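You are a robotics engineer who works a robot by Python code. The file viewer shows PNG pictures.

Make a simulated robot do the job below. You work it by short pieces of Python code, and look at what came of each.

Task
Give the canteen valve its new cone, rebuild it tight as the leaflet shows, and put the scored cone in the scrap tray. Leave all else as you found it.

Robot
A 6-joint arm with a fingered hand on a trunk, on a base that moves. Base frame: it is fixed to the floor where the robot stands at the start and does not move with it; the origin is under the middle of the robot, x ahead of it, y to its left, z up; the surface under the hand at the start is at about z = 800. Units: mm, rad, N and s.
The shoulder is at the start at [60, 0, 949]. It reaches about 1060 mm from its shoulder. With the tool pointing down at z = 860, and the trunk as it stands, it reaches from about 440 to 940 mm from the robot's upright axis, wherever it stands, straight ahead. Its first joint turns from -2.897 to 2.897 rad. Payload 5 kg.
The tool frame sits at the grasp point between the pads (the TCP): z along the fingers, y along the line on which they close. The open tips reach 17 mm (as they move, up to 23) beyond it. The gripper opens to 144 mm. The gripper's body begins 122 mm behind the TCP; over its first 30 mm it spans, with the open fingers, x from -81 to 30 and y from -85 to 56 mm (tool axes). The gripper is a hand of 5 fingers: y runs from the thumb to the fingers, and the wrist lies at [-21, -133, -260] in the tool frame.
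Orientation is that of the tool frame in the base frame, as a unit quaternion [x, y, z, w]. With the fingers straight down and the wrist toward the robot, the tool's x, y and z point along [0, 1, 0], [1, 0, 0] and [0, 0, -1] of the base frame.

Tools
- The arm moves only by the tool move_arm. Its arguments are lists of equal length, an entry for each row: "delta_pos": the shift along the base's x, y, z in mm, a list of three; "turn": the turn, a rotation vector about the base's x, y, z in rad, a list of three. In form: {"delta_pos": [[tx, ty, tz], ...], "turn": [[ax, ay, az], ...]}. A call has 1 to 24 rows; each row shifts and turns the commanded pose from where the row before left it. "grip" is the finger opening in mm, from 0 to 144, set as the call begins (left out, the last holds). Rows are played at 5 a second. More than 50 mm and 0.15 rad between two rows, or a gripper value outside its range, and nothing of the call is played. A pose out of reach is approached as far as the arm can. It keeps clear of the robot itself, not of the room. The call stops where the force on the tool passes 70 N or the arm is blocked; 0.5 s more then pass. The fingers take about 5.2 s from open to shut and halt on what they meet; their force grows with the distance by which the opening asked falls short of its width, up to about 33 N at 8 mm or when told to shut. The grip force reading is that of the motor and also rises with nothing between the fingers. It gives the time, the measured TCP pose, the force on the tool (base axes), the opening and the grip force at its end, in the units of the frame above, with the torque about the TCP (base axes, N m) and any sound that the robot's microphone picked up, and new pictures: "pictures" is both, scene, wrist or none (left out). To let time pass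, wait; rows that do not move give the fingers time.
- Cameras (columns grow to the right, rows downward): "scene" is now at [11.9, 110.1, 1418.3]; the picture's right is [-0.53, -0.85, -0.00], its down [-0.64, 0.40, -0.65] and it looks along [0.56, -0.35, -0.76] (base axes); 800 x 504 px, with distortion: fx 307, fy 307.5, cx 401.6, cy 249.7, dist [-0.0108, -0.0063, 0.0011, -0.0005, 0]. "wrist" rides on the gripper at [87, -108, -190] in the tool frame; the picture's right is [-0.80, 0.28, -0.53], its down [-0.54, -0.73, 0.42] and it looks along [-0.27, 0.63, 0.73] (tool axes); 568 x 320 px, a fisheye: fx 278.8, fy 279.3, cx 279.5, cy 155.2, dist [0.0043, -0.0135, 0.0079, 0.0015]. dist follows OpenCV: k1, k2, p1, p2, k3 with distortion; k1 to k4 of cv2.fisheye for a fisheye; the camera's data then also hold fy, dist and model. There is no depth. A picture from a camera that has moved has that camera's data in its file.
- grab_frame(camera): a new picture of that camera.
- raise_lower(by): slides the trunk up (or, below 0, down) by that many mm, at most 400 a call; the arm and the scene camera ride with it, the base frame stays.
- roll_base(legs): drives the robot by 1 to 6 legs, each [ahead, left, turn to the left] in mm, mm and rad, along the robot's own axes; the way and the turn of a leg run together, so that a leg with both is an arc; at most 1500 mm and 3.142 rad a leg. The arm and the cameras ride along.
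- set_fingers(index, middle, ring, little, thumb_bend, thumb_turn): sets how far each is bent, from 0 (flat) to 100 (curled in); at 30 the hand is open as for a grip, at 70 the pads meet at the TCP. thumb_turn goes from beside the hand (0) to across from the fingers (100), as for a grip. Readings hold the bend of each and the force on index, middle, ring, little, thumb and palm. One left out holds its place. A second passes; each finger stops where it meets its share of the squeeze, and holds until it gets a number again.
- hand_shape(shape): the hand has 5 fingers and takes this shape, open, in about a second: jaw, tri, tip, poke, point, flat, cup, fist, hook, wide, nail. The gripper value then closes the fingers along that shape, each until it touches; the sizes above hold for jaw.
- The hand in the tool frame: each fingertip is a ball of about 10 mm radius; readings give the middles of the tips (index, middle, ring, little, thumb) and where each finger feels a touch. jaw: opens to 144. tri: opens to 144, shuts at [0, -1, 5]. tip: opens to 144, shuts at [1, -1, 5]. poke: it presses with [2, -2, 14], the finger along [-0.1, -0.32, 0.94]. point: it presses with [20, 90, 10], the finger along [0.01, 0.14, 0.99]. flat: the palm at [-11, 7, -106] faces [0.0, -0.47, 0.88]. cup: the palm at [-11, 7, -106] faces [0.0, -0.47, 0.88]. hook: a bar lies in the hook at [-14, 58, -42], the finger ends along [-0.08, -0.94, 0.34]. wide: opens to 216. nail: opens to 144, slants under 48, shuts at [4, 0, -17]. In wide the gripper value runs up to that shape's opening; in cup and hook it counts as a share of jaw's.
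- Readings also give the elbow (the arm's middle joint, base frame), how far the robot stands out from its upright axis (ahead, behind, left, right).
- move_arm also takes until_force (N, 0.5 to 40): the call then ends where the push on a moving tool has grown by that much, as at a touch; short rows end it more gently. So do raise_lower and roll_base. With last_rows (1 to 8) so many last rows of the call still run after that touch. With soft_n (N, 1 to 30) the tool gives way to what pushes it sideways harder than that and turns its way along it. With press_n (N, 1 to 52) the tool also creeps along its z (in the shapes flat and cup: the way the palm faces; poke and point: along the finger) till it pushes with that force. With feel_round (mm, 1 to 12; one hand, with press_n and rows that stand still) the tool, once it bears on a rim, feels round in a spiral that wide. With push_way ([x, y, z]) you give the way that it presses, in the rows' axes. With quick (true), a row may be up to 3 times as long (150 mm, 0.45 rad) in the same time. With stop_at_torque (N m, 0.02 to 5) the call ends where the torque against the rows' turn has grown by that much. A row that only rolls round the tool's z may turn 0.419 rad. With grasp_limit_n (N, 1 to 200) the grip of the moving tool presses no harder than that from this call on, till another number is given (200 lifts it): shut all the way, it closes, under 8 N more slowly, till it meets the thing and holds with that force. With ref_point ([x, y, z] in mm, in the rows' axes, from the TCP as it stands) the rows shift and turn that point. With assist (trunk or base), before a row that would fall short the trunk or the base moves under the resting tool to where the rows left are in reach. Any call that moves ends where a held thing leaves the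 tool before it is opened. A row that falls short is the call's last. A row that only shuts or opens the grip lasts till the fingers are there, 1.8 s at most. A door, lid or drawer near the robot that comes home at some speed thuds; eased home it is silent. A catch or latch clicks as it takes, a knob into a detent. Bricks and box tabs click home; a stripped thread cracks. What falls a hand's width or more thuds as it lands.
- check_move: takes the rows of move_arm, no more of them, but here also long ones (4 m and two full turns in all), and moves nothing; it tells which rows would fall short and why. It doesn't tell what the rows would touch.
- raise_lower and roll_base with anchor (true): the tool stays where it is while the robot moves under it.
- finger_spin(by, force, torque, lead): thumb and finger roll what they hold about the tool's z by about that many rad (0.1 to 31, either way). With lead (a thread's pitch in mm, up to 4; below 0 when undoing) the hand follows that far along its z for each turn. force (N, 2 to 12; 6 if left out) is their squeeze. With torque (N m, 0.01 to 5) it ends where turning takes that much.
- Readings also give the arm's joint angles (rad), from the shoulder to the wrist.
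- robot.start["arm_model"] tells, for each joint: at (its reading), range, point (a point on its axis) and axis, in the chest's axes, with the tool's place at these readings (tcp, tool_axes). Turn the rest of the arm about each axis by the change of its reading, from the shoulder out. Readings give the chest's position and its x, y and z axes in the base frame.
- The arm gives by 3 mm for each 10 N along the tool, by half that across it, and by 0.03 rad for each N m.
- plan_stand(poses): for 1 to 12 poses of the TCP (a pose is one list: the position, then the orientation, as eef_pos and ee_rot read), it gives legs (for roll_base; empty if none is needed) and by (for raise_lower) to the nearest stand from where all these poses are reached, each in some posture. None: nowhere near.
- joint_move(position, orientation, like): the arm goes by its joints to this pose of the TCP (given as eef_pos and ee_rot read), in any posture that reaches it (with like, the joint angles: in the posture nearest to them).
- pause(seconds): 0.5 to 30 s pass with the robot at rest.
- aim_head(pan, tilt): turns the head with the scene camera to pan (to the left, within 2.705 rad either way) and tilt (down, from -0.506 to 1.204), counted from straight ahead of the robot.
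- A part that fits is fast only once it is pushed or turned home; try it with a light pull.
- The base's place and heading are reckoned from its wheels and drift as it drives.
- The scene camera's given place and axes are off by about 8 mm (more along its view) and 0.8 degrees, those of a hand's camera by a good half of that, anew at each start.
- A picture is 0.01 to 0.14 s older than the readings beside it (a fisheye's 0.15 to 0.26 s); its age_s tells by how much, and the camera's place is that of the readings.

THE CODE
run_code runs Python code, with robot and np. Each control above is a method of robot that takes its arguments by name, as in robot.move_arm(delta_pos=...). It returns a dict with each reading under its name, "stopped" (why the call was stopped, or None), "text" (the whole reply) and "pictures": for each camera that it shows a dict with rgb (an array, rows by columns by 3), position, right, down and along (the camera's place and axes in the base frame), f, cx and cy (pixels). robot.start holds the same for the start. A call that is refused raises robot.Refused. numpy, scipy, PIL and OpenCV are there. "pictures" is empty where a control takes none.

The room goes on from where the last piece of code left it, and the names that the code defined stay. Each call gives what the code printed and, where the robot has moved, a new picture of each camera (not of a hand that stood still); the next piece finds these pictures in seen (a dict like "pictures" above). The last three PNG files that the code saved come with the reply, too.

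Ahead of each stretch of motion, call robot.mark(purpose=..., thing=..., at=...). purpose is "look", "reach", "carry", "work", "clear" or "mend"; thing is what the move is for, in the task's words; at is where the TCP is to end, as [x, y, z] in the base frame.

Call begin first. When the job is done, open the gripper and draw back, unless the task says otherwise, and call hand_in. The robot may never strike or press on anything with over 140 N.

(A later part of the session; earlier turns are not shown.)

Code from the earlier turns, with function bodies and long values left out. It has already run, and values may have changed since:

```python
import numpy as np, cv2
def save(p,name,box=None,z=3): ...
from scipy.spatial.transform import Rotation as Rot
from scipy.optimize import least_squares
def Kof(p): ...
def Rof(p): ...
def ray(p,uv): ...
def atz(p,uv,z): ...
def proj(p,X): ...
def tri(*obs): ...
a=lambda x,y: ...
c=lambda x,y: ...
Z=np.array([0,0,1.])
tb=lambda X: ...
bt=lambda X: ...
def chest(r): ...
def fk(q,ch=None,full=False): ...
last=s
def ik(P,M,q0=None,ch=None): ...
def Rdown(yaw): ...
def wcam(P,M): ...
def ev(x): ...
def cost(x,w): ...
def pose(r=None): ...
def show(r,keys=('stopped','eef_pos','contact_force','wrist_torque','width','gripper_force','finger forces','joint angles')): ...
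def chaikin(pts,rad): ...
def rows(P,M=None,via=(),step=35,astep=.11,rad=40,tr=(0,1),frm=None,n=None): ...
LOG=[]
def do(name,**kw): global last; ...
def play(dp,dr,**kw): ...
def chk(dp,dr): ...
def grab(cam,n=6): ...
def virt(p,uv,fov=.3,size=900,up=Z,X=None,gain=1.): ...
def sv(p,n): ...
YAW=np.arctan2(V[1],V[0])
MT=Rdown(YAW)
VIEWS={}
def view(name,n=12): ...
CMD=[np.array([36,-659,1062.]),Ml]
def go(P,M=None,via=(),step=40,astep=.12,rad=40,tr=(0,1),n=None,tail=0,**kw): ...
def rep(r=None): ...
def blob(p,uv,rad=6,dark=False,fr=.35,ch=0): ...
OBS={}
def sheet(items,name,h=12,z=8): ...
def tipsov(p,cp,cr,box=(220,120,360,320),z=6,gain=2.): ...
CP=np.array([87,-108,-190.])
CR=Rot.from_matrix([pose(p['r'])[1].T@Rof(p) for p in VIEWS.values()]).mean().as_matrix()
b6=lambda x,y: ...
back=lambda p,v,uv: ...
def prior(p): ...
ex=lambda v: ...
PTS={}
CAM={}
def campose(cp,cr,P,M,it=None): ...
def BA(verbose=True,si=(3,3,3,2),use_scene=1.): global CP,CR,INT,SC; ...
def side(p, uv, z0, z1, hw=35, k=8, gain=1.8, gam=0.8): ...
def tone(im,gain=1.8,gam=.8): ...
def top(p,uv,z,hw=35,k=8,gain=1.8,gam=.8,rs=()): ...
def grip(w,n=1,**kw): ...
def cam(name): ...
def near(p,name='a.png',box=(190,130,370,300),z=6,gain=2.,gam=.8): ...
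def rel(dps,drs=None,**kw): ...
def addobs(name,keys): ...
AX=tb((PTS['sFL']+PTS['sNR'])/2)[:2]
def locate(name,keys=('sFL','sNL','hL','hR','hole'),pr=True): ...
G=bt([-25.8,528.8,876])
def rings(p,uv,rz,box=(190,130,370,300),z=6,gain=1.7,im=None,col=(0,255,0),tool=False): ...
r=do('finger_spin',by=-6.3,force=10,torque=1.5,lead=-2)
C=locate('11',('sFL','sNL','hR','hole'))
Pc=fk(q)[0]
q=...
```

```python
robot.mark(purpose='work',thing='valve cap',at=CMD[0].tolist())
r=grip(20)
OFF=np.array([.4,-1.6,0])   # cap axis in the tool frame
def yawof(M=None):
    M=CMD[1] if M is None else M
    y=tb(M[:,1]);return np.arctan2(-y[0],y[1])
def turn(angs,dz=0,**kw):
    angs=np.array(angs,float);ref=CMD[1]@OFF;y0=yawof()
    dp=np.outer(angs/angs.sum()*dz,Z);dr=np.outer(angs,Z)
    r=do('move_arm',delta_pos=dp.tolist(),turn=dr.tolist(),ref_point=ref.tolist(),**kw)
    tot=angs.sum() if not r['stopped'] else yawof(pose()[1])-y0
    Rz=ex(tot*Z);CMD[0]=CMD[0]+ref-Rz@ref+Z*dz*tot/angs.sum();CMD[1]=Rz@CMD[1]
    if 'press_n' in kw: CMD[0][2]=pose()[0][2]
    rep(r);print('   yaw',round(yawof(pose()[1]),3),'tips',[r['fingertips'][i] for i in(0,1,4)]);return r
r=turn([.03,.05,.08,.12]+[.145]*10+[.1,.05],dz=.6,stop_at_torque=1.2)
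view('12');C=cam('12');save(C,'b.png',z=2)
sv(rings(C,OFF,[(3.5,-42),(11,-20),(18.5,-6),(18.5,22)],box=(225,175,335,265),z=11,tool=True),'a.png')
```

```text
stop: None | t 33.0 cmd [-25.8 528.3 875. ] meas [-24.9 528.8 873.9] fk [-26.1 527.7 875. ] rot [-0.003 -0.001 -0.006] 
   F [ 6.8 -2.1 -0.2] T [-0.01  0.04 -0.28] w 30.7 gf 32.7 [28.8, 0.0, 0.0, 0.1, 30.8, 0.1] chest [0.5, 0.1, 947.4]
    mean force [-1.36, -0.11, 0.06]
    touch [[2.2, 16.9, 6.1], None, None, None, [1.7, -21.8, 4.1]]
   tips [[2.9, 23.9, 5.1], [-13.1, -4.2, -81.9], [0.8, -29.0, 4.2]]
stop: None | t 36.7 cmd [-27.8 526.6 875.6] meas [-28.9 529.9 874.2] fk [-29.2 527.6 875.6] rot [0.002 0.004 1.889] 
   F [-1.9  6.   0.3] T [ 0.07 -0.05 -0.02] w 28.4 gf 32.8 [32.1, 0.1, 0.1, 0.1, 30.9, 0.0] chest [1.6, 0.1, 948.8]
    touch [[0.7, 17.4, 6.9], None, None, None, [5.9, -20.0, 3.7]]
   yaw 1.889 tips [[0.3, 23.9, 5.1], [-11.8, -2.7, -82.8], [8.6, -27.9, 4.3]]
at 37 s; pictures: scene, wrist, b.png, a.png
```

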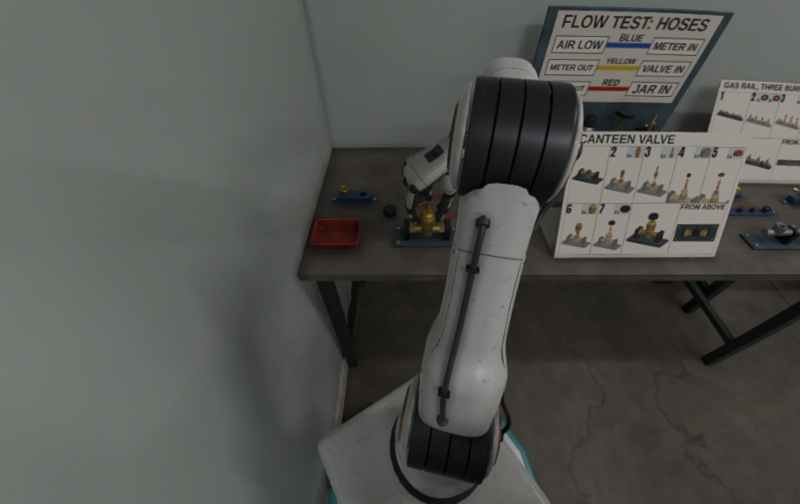

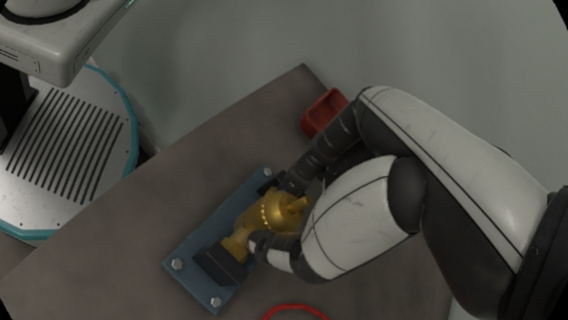

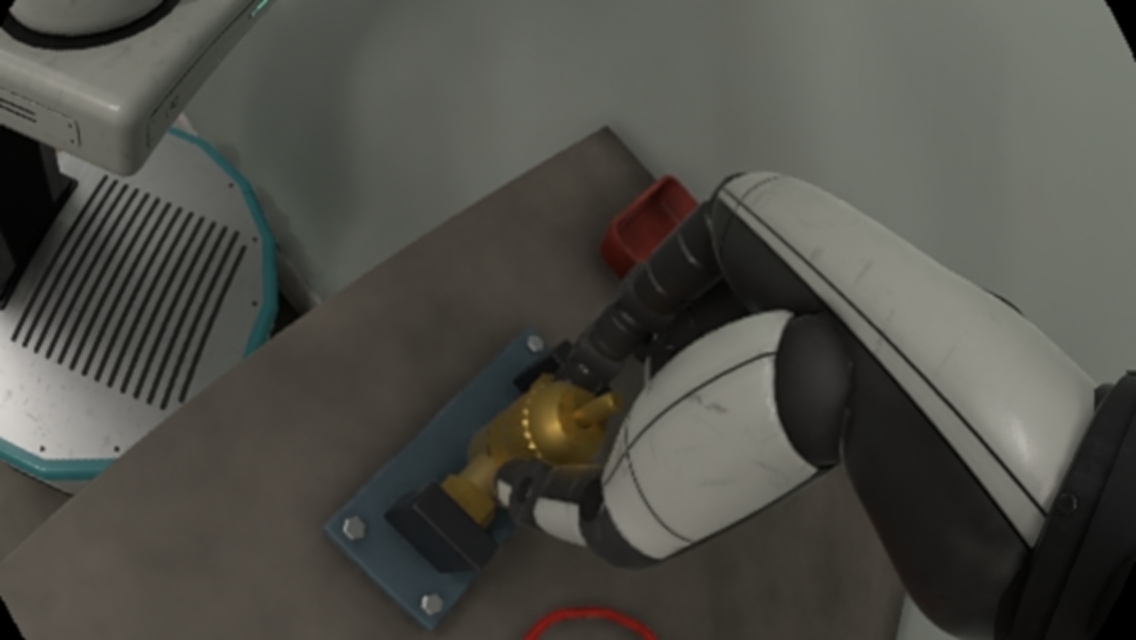

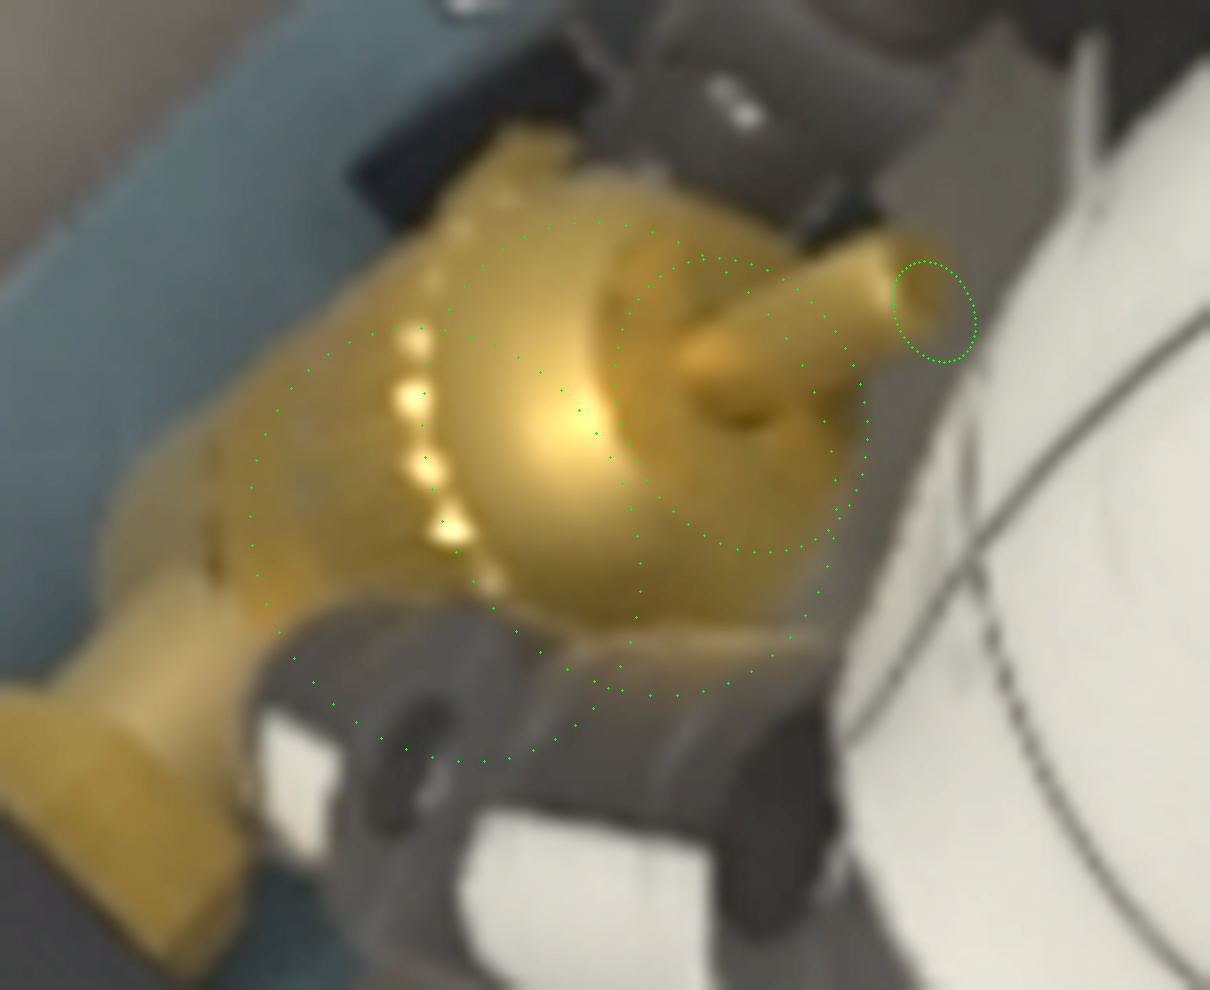

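```python
it=addobs('12',['sNL','sNR','sFR'])+addobs('11',['sFL','sNL','sNR','hR','hole'])
OBS['12']['tNL']=np.array([(607+.5)/2-.5,(125+.5)/2-.5]);it.append((CAM['12'],OBS['12']['tNL'],'tNL'))
b11=lambda x,y:np.array([225+(x+.5)/11-.5,175+(y+.5)/11-.5])
sheet(it,'a.png')
BA(si=(.7,.5,.5,.5))
AX=tb((PTS['sFL']+PTS['sNR'])/2)[:2];print(AX)
sv(rings(CAM['12'],AX,[(3.5,916.3),(11,894),(18.5,880),(18.5,852)],box=(225,175,335,265),z=11),'b.png')
print(last.get("joints allow a turn about the tool's z of"))
```

```text
0 rms 0.35 max tNL 1.17 [ 202.7  481.8 1063.8] [ 0.002 -0.001  0.557]
2b rms 0.21 max blue 0.6 [ 45.1 499.8 999. ] [-0.001  0.001 -0.003]
3 rms 0.14 max sNL 0.33 [-31.1 534.9 954.9] [-0.002  0.001 -0.001]
1 rms 0.18 max lBL 0.21 [ 540.1  376.9 1062. ] [ 0.138 -0.082 -0.666]
4 rms 0.19 max sFL 0.35 [-25.8 525.2 922.3] [-0.002 -0.001 -0.002]
5 rms 0.1 max sNR 0.15 [-25.7 524.8 930.9] [-0.    -0.    -0.002]
7 rms 0.17 max hR 0.44 [-126.2  619.9  817.1] [-0.002  0.    -0.002]
9 rms 0.15 max sFL 0.25 [-23.9 526.3 949.2] [-0.001 -0.    -0.004]
12 rms 0.27 max tNL 0.51 [-28.2 529.6 874.2] [0.004 0.    1.883]
11 rms 0.09 max sNL 0.15 [-25.7 528.1 874.1] [-0.003  0.001 -0.002]
scene {'sFL': [0.0, 0.0], 'sNL': [0.0, 0.2], 'sNR': [-0.2, -0.0], 'sFR': [-0.0, -0.1], 'hL': [-0.0, -0.1], 'hR': [0.2, 0.3], 'hole': [-0.1, 0.3], 'tNL': [0.0, -0.2], 'tFL': [0.0, -0.2], 'knob': [0.1, -0.2]}
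tips [[-0.8, 0.7], [-0.6, 0.3], [0.1, -0.2], [0.5, -0.4], [0.4, -0.8], [0.4, -0.8], [1.6, -0.2]]
cost 43.05545250923443 20 mount [ 4.438 -1.708 -1.805] [-0.005 -0.006  0.001] [0.659 0.806 0.806] [0.003 0.002 0.002] scene [ 4.061 -5.774 -3.881] [ 0.002  0.004 -0.012] int [-0.15  -0.025  0.091 -0.144  0.171 -0.044 -0.041] [0.594 0.481 0.484 0.444 0.687 0.496 0.497]
bTL [ 271.9  885.4 1237.3] [2.1 2.8 1.7]
blue [118.  693.6 807.2] [1.3 1.8 1.3]
h1t [209.6 759.5 806. ] [1.7 1.9 1.8]
h2c [195.1 652.  806.1] [1.2 1.4 1.4]
hL [-296.2  690.3  804.3] [1.  0.7 0.9]
hR [-171.   688.4  804.3] [0.7 0.6 0.9]
hole [-206.3  688.8  820.9] [0.8 0.6 0.9]
knob [-25.8 526.3 926.4] [0.5 0.5 1. ]
lBL [294.6 451.9 804.1] [1.1 1.1 2.6]
pTL [ 295.3  874.8 1230.6] [2.1 2.8 1.7]
sFL [-100.5  552.2  813.4] [0.4 0.4 0.6]
sFR [ 49.5 550.4 813.3] [0.4 0.4 0.6]
sNL [-100.9  501.8  813.4] [0.4 0.4 0.6]
sNR [ 49.  500.1 813.3] [0.4 0.4 0.6]
tFL [-341.6  985.   799.5] [3.7 1.8 1.5]
tNL [-349.7  410.8  799.7] [1.4 1.3 0.6]
[-25.741 526.147]
[1.571, -0.175]
at 37 s; pictures: a.png, b.png
```

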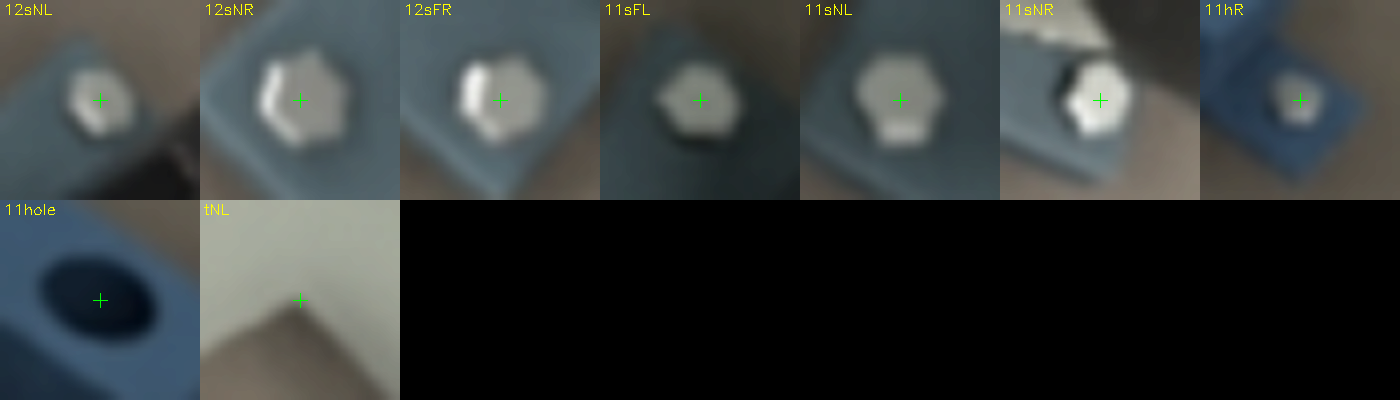

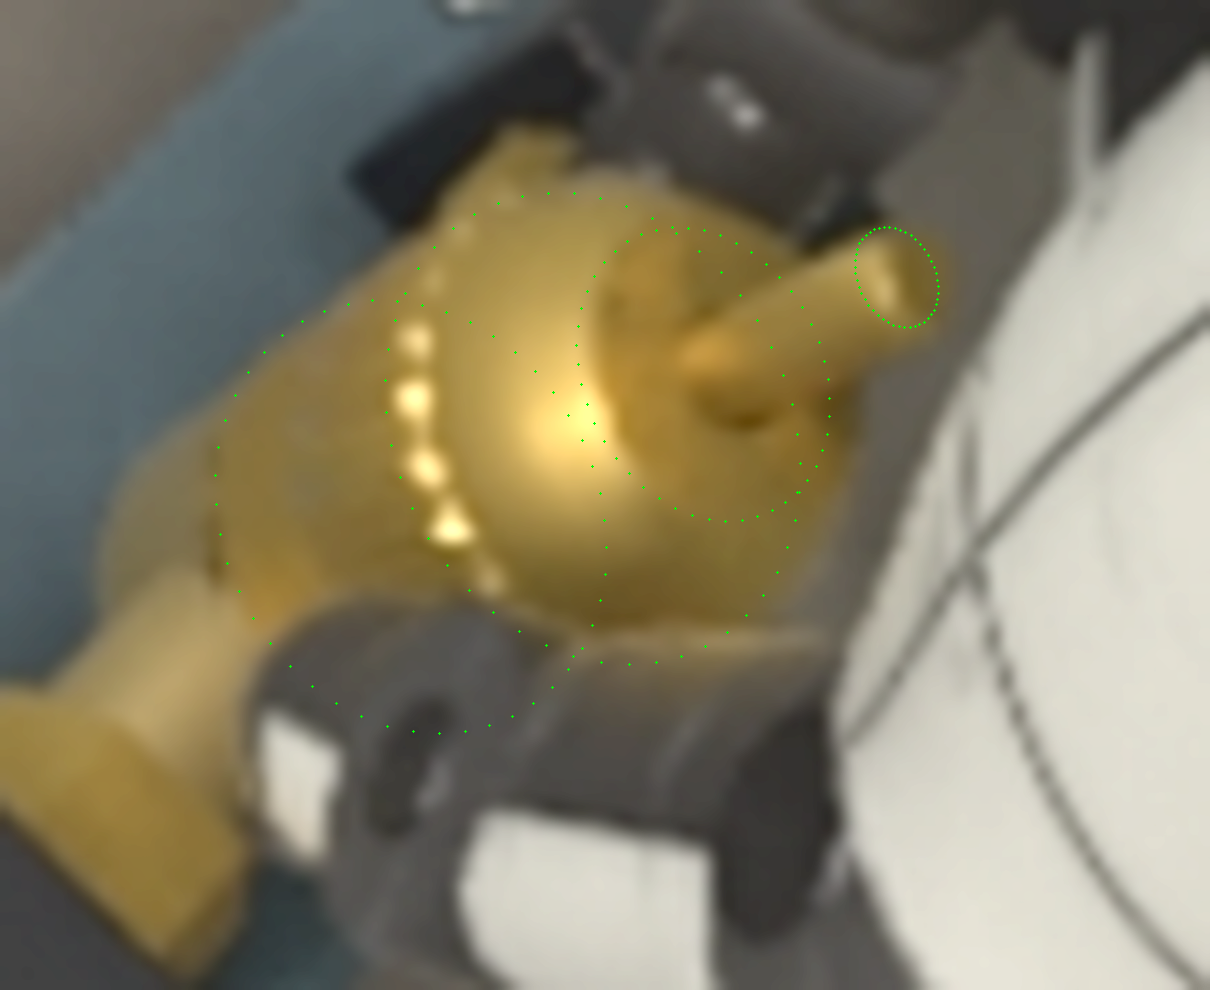

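```python
robot.mark(purpose='work',thing='valve cap',at=bt([-26.5,525,880]).tolist())
r=rel([[0,0,0],[.4,-.7,0],[.5,-.8,0],[.4,-.7,0],[0,0,0]],grip=42)
t0=last['clock']
r=do('finger_spin',by=-6.3,force=8,lead=-3);print(r['text']);rep()
view('13');C=cam('13');save(C,'b.png',z=2)
sv(rings(C,AX,[(3.5,917),(11,894.7),(18.5,880.7),(18.5,852.7)],box=(225,175,335,265),z=11),'a.png')
```

```text
stop: None | t 40.0 cmd [-26.5 524.4 875.6] meas [-25.9 523.4 874.5] fk [-27.6 522.9 875.4] rot [0.002 0.004 1.889] 
   F [-0.5  1.1  0.2] T [-0.04 -0.    0.  ] w 41.4 gf 0.1 [0.1, 0.9, 0.0, 0.1, 0.0, 0.0] chest [1.3, 0.2, 948.8]
    touch [None, [-4.0, 6.4, -42.2], None, None, None]
   tips [[-0.6, 31.7, 5.5], [-13.4, -5.1, -67.6], [-0.1, -32.7, 3.7]]
clock: 108.7
eef_pos: [463.7, -252.5, 875.7]
ee_rot: [0.208, 0.978, -0.001, 0.001]
contact_force: [0.1, 0.6, 1.1]
mean force: [-0.11, 0.09, 0.12]
wrist_torque: [0.01, 0.03, -0.03]
width: 66.3
gripper_force: 0.1
shape: tip
bend: [51.0, 93.0, 95.0, 96.0, 51.0, 100.0]
finger forces: [0.1, 0.0, 0.1, 0.0, 0.0, 0.0]
fingertips: [[-0.5, 42.5, 5.8], [-13.4, -5.1, -67.6], [-34.6, -9.7, -78.9], [-52.5, -11.7, -88.5], [-0.3, -45.4, 4.0]]
joint angles: [0.806, 0.298, 0.0, 1.709, 0.068, 1.726, -2.663]
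elbow: [156.4, -99.3, 1274.6]
trunk travel left (down, up): [-358.0, 232.0]
robot x, y, heading: [2.3, -1.6, -0.004]
stands out: [557.0, 319.0, 319.0, 449.0]
chest position: [1.2, 0.2, 948.8]
chest axes: [[1.0, 0.0, -0.0007], [0.0, 1.0, 0.0005], [0.0007, -0.0005, 1.0]]
head pan, tilt: [-0.557, 0.857]
fingers rolled: -6.109
strokes: 6
stop: None | t 108.7 cmd [-26.5 524.4 875.6] meas [-30.5 527.1 875.7] fk [-30.2 525.3 877.3] rot [ 0.001 -0.003  1.708] 
   F [-0.6 -0.2  1.1] T [-0.03 -0.01 -0.03] w 66.3 gf 0.1 [0.1, 0.0, 0.1, 0.0, 0.0, 0.0] chest [1.2, 0.2, 948.8]
    mean force [-0.11, 0.09, 0.12]
    fingers rolled -6.109
    strokes 6
at 109 s; pictures: scene, wrist, b.png, a.png
```

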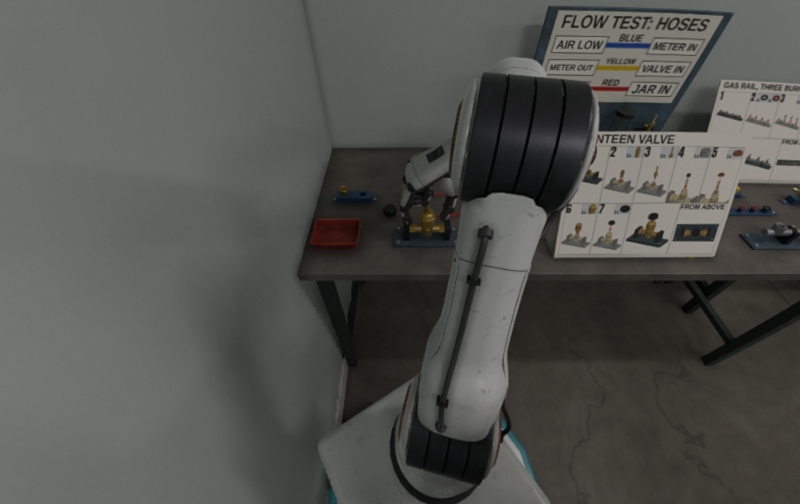

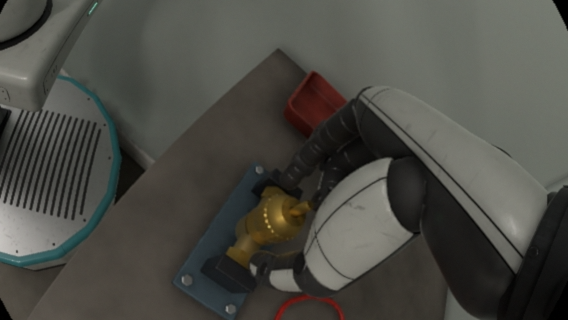

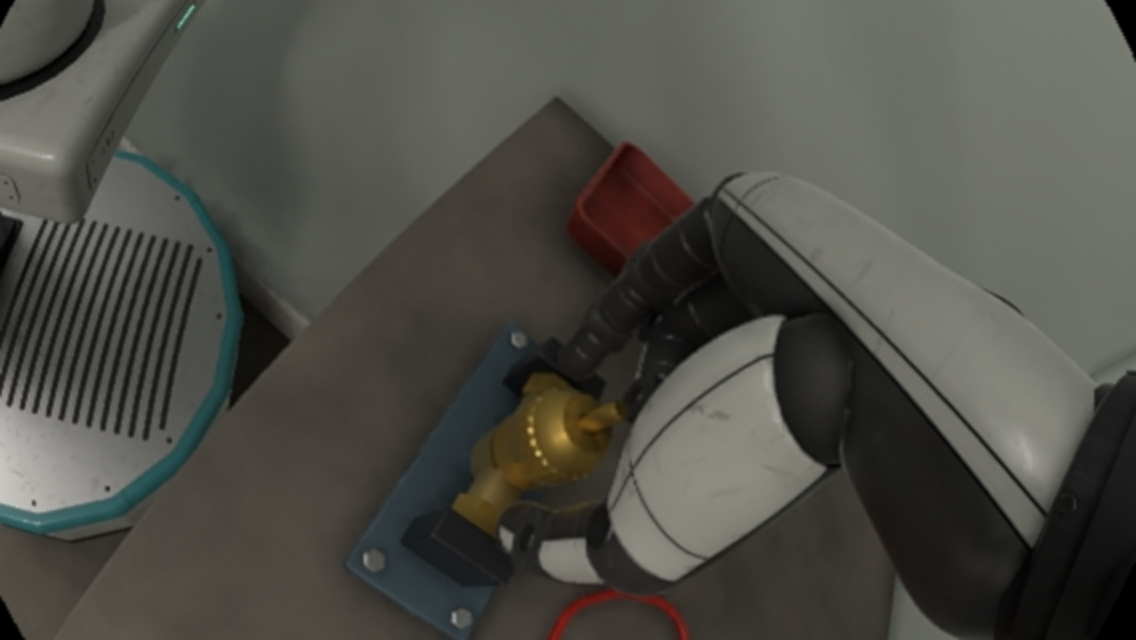

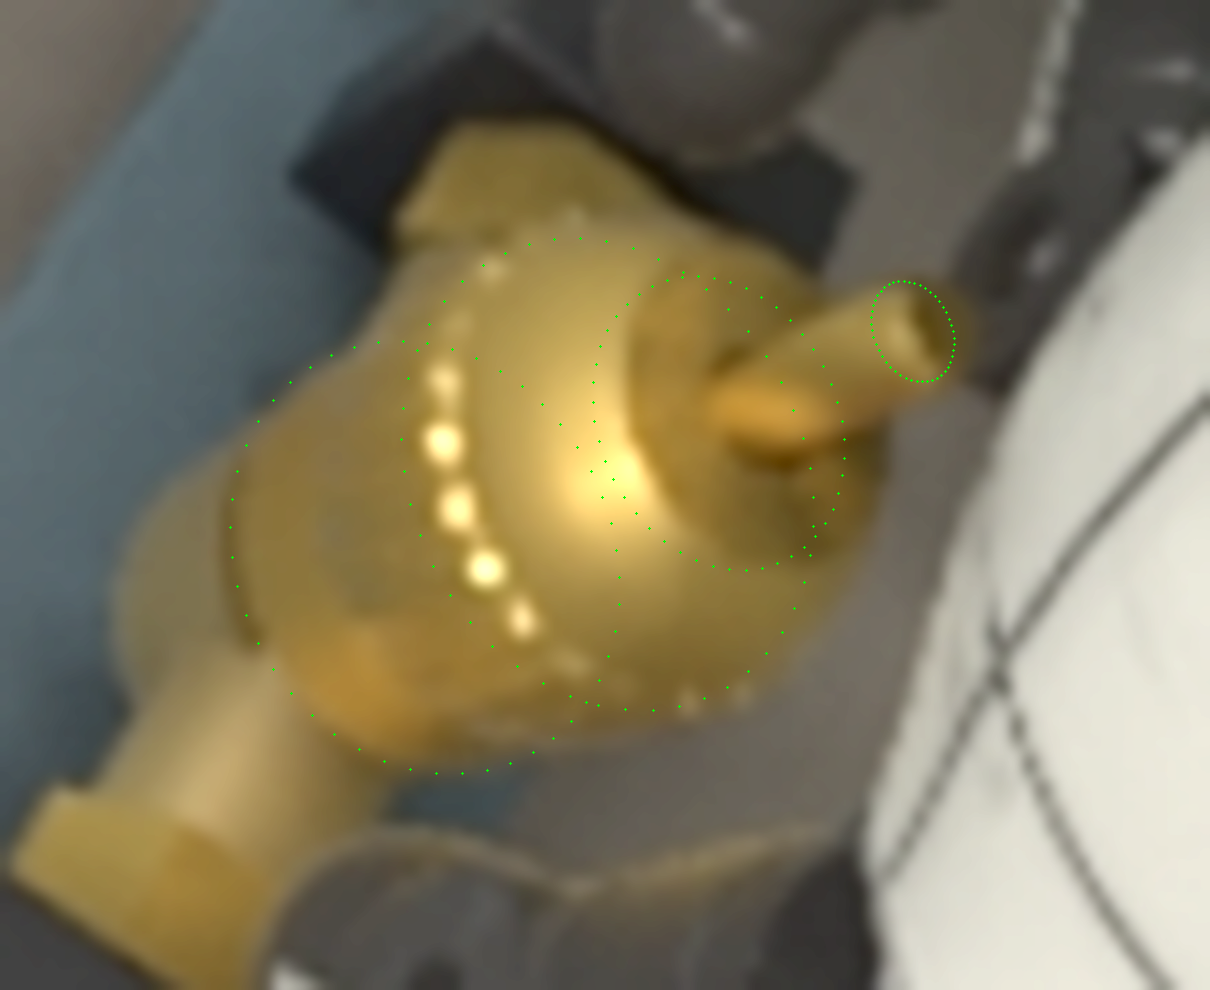

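```python
CMD[:]=[bt([-29.8,526.6,877.]),Rdown(YAW+1.703)]
def angs(y0,y1,fast=.28,slow=.13):
    sg=np.sign(y1-y0);ys=[y0]
    while (y1-ys[-1])*sg>1e-6:
        y=ys[-1];st=slow+(fast-slow)*np.clip((abs(y+.08+sg*.07)-.25)/.7,0,1)
        st=min(st,.08+abs(y-y0)*.7,.05+abs(y1-y)*.5,abs(y1-y));ys.append(y+sg*st)
    return np.diff(ys)
def roll(y1,shift=None,**kw):
    an=angs(yawof(),y1);dp=np.zeros((len(an),3))
    if shift is not None:
        ok=np.abs(an)<=.149
        if shift[1]=='first': ok[3:]=False
        dp[ok]=bt(shift[0])/ok.sum()
    r=play(dp,np.outer(an,Z),**kw)
    if r['stopped']: CMD[1]=Rdown(YAW+yawof(pose()[1]))
    else: CMD[0]=CMD[0]+dp.sum(0);CMD[1]=Rdown(YAW+y1)
    rep(r);print('   rows',len(an),'yaw',round(yawof(pose()[1]),3),'tips',[r['fingertips'][i] for i in(0,1,4)]);return r
print(len(angs(1.703,-2.1)),len(angs(-2.1,1.9)))
robot.mark(purpose='work',thing='valve cap',at=bt([*AX,880]).tolist())
r=roll(-2.1,(np.array([*AX,878.5])+[0,.4,0]-tb(CMD[0]),'first'),grip=50)
view('14');C=cam('14');save(C,'b.png',z=2)
sv(rings(C,AX,[(3.5,917),(11,894.7),(18.5,880.7),(18.5,852.7)],box=(225,175,335,265),z=11),'a.png')
```

```text
21 21
stop: None | t 113.2 cmd [-25.7 526.5 878.5] meas [-25.6 526.4 877.4] fk [-26.2 525.9 879.8] rot [-0.001 -0.002 -2.094] 
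   F [-0.   0.2 -0.4] T [-0.02  0.01 -0.01] w 48.3 gf 0.1 [0.0, 0.1, 0.0, 0.0, 0.0, 0.0] chest [1.5, 0.6, 948.8]
   rows 21 yaw -2.094 tips [[0.5, 35.6, 5.2], [-13.4, -5.1, -67.6], [0.4, -36.5, 5.4]]
at 113 s; pictures: scene, wrist, b.png, a.png
```

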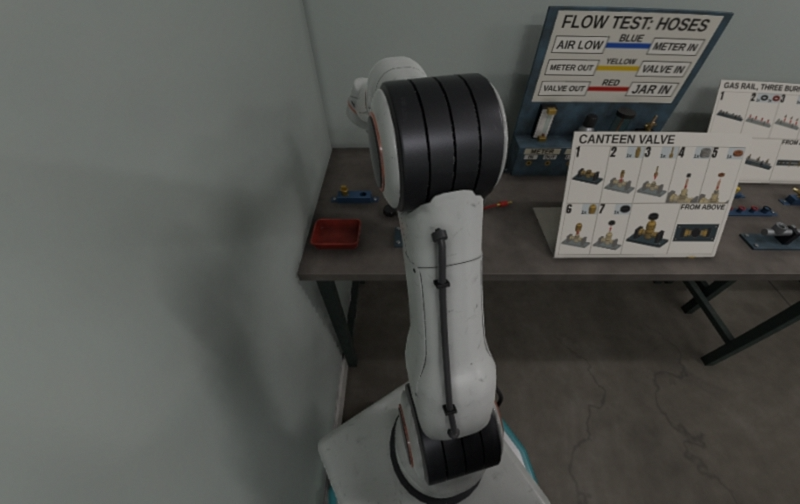

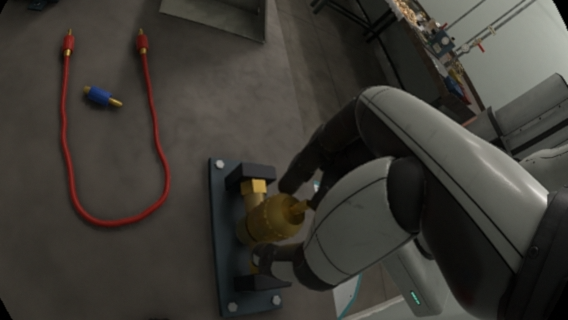

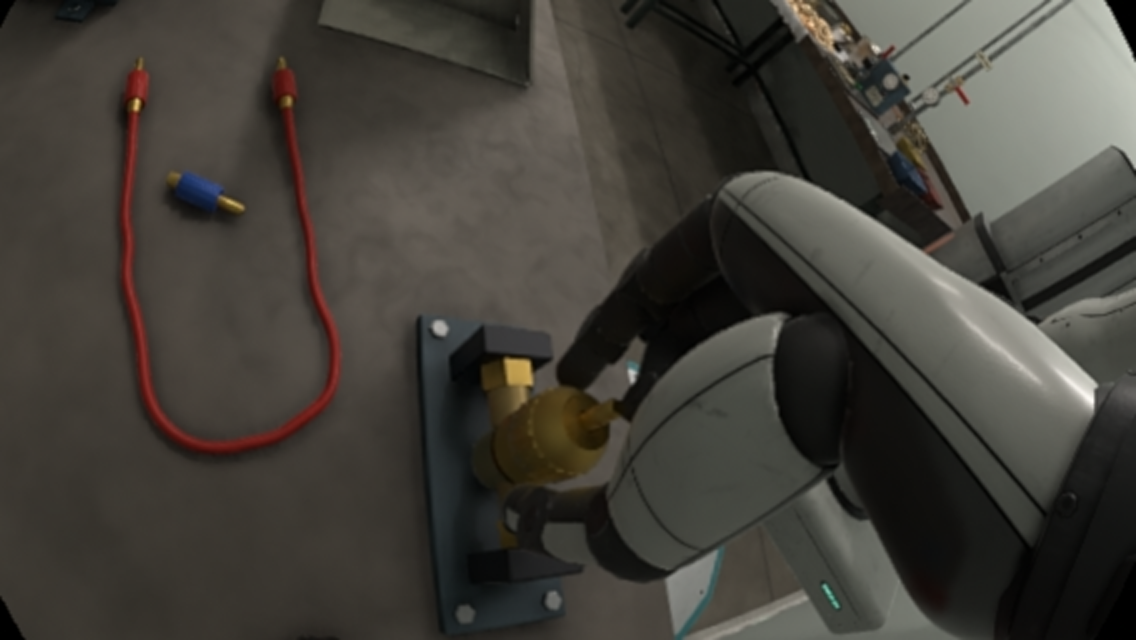

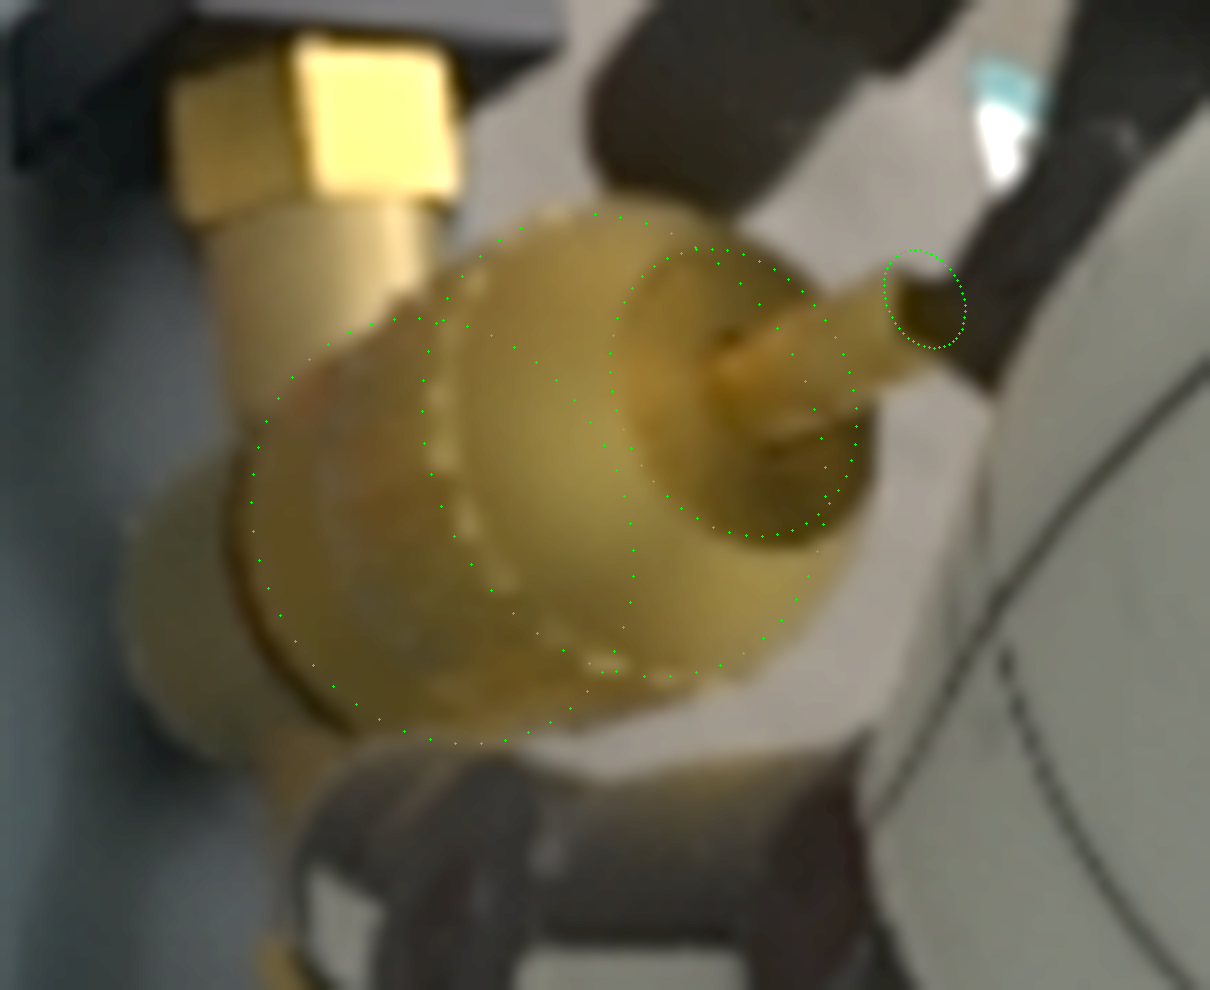

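```python
it=addobs('14',['sNL','sFL','sFR'])+addobs('13',['sNL','sNR','sFR'])
r=grip(28,grasp_limit_n=10)
r=roll(1.85,([0,0,1.0],'all'),stop_at_torque=.6)
r=rel([[0,0,1]]*3,until_force=4)
view('15');C=locate('15',('sNL','sNR','sFR'))
sv(rings(C,AX,[(3.5,917),(11,894.7),(18.5,880.7),(18.5,852.7)],box=(225,175,335,265),z=11),'a.png')
```

```text
stop: None | t 114.5 cmd [-25.7 526.5 878.5] meas [-25.5 526.3 877.1] fk [-26.1 525.1 879.1] rot [ 0.001 -0.003 -2.091] 
   F [0.1 0.4 0.2] T [-0.03 -0.03  0.06] w 33.8 gf 9.8 [9.3, 0.1, 0.0, 0.1, 9.3, 0.1] chest [1.5, 0.5, 948.8]
    mean force [-0.15, 0.1, 0.03]
    touch [[-1.0, 18.3, 6.0], None, None, None, [1.2, -19.4, 3.7]]
   tips [[0.1, 26.2, 6.0], [-12.0, -6.3, -76.7], [-0.6, -29.5, 3.7]]
stop: None | t 119.2 cmd [-25.7 526.5 879.5] meas [-25.3 526.4 877.7] fk [-26.4 525.6 879.3] rot [ 0.011 -0.004  1.858] 
   F [-3.  -1.   0.1] T [-0.05  0.06 -0.05] w 35.4 gf 10.4 [11.0, 0.0, 0.1, 0.1, 7.6, 0.1] chest [1.4, 0.3, 948.8]
    touch [[-0.8, 20.3, 6.4], None, None, None, [0.5, -19.4, 3.7]]
   rows 21 yaw 1.858 tips [[0.8, 27.4, 6.2], [-11.9, -3.1, -83.0], [-1.6, -27.6, 4.1]]
stop: stopped in row 3: the force on the tool changed by as much as was asked; the commanded pose now lies on the row's line, as far along as the tool got | t 120.7 cmd [-26.  527.8 880. ] meas [-26.  527.8 880. ] fk [-27.3 525.3 880.2] rot [0.006 0.002 1.858] 
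   F [-2.  -0.9 -2.2] T [-0.02 -0.02 -0.01] w 33.9 gf 10.1 [9.4, 0.1, 0.0, 0.0, 7.9, 0.1] chest [1.4, 0.2, 948.8]
    touch [[-1.7, 20.2, 5.6], None, None, None, [-0.4, -19.1, 4.0]]
    stopped in row 3 the force on the tool changed by as much as was asked; the commanded pose now lies on the row's line, as far along as the tool got
   tips [[0.5, 27.1, 5.8], [-11.9, -3.1, -83.0], [-0.6, -27.6, 4.1]]
15 TCP by picture [-25.3 526.1 879.7] [0.007 0.    1.859] res [0.11 0.16 0.15]
at 121 s; pictures: scene, wrist, a.png
```

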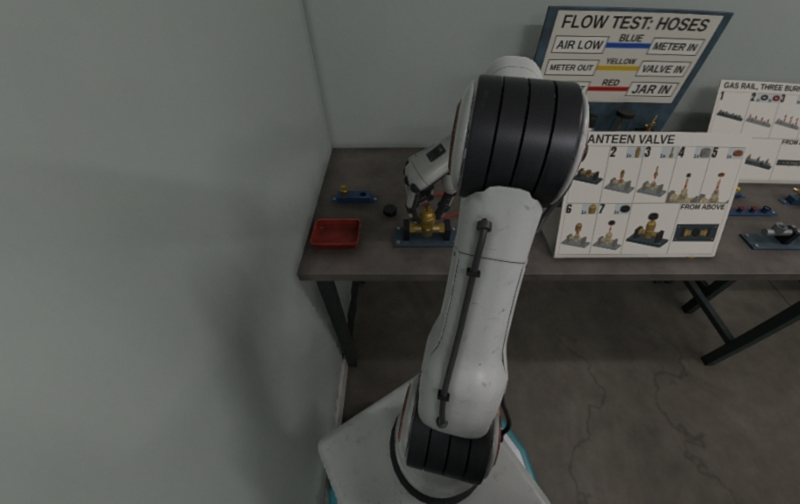

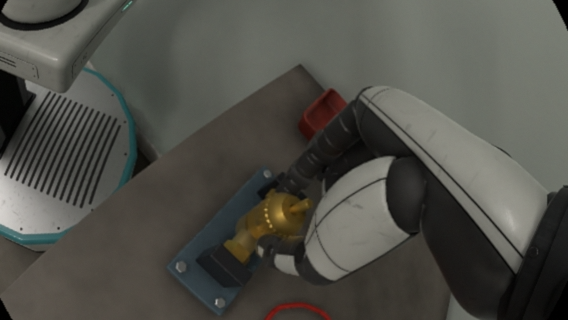

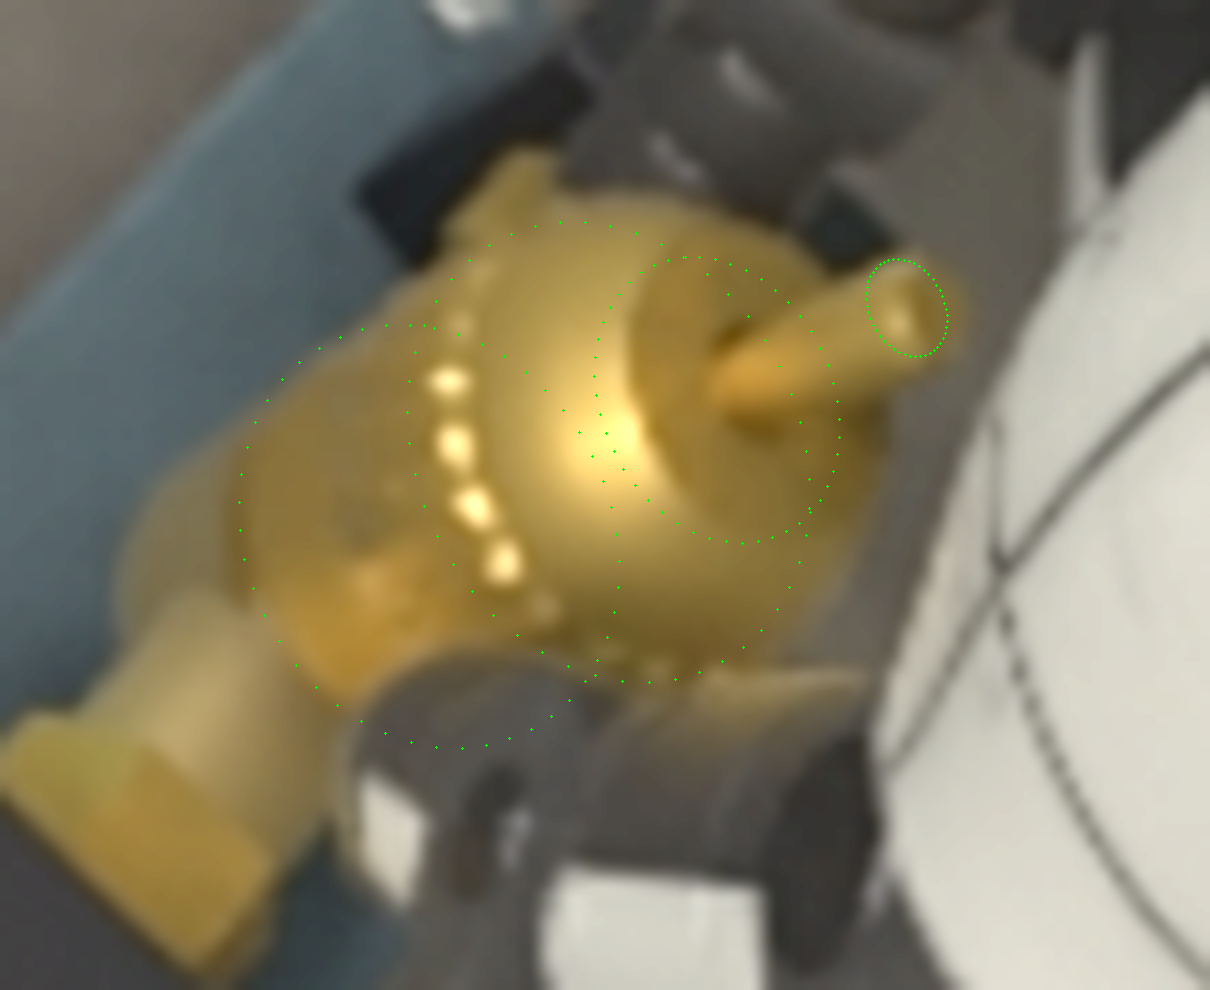

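```python
CMD[0]=bt([-25.7,526.5,881.3])
addobs('15',['sNL','sNR','sFR'])
OBS['14']['blue']=blob(CAM['14'],(99,96),16,ch=2);OBS['14']['h2c']=np.array([143.6,50.3])
OBS['13']['tNL']=np.array([278.3,47.8])
BA(si=(.7,.5,.5,.5))
AX=tb((PTS['sFL']+PTS['sNR'])/2)[:2];print(AX)
locate('10',('sFL','sNL','hR','hole'))
sv(np.hstack([side(CAM[v],AX,805,930,hw=21,k=8,gain=1.6) for v in('11','12','13','14','15')]),'a.png')
```

```text
0 rms 0.36 max blue 0.97 [ 202.6  481.8 1063.8] [ 0.002 -0.     0.556]
2b rms 0.23 max blue 0.73 [ 45.  499.8 999.1] [-0.001  0.001 -0.004]
3 rms 0.14 max sNL 0.33 [-31.2 535.  954.9] [-0.002  0.001 -0.001]
1 rms 0.15 max lBL 0.2 [ 540.1  376.9 1062. ] [ 0.138 -0.082 -0.666]
4 rms 0.2 max sFL 0.39 [-25.9 525.2 922.3] [-0.002 -0.    -0.003]
5 rms 0.1 max sNR 0.15 [-25.8 524.8 930.9] [-0.    -0.    -0.003]
7 rms 0.44 max blue 1.0 [-126.2  620.   817.2] [-0.002 -0.    -0.003]
9 rms 0.16 max sFL 0.27 [-23.9 526.3 949.2] [-0.001 -0.    -0.004]
12 rms 0.32 max tNL 0.71 [-28.5 529.9 874.2] [0.004 0.    1.882]
11 rms 0.08 max sFL 0.16 [-25.7 528.2 874. ] [-0.003  0.001 -0.003]
14 rms 0.71 max blue 1.54 [-25.9 526.8 877.8] [-0.003 -0.004 -2.088]
13 rms 0.23 max tNL 0.6 [-29.1 526.6 876. ] [ 0.002 -0.002  1.71 ]
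15 rms 0.07 max sNR 0.13 [-25.6 526.5 879.6] [0.007 0.001 1.858]
scene {'sFL': [0.0, 0.0], 'sNL': [0.0, 0.2], 'sNR': [-0.2, -0.0], 'sFR': [0.1, -0.1], 'hL': [-0.1, -0.0], 'hR': [0.2, 0.3], 'hole': [-0.2, 0.3], 'tNL': [0.1, -0.3], 'tFL': [0.0, -0.2], 'knob': [0.0, -0.2]}
tips [[-0.6, 1.0], [-0.4, 0.5], [0.2, 0.1], [1.0, -0.3], [0.6, -0.6], [0.6, -0.6], [2.0, 0.0]]
cost 58.091762468796844 17 mount [ 5.088 -1.596 -1.597] [-0.005 -0.007  0.001] [0.607 0.724 0.746] [0.002 0.002 0.002] scene [ 4.47  -6.418 -4.311] [ 0.003  0.003 -0.012] int [-0.482 -0.025  0.074 -0.072  0.163 -0.019 -0.057] [0.608 0.48  0.481 0.436 0.687 0.496 0.497]
bTL [ 271.8  885.5 1238.2] [2.1 2.8 1.6]
blue [119.  691.8 808.7] [1.1 1.5 1.4]
h1t [209.3 758.2 807.7] [1.6 1.9 1.8]
h2c [195.2 650.5 808.1] [0.9 1.1 1.2]
hL [-296.4  690.5  804.2] [1.  0.6 0.9]
hR [-171.2  688.6  804.2] [0.7 0.5 0.9]
hole [-206.6  689.1  820.8] [0.8 0.5 0.9]
knob [-26.1 526.4 926.3] [0.4 0.5 1. ]
lBL [294.5 451.8 804.3] [1.  1.1 2.6]
pTL [ 295.2  874.7 1231.5] [2.1 2.8 1.6]
sFL [-100.8  552.3  813.2] [0.3 0.3 0.6]
sFR [ 49.3 550.3 813.2] [0.3 0.3 0.6]
sNL [-101.3  502.   813.2] [0.3 0.3 0.6]
sNR [ 48.7 500.1 813.2] [0.3 0.3 0.6]
tFL [-341.6  985.1  799.7] [3.7 1.8 1.5]
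tNL [-349.7  411.5  799.9] [1.2 1.3 0.6]
[-26.022 526.213]
10 TCP by picture [-25.  528.3 876.2] [-0.001  0.001 -0.002] res [0.24 0.13 0.13 0.16]
at 121 s; pictures: a.png
```

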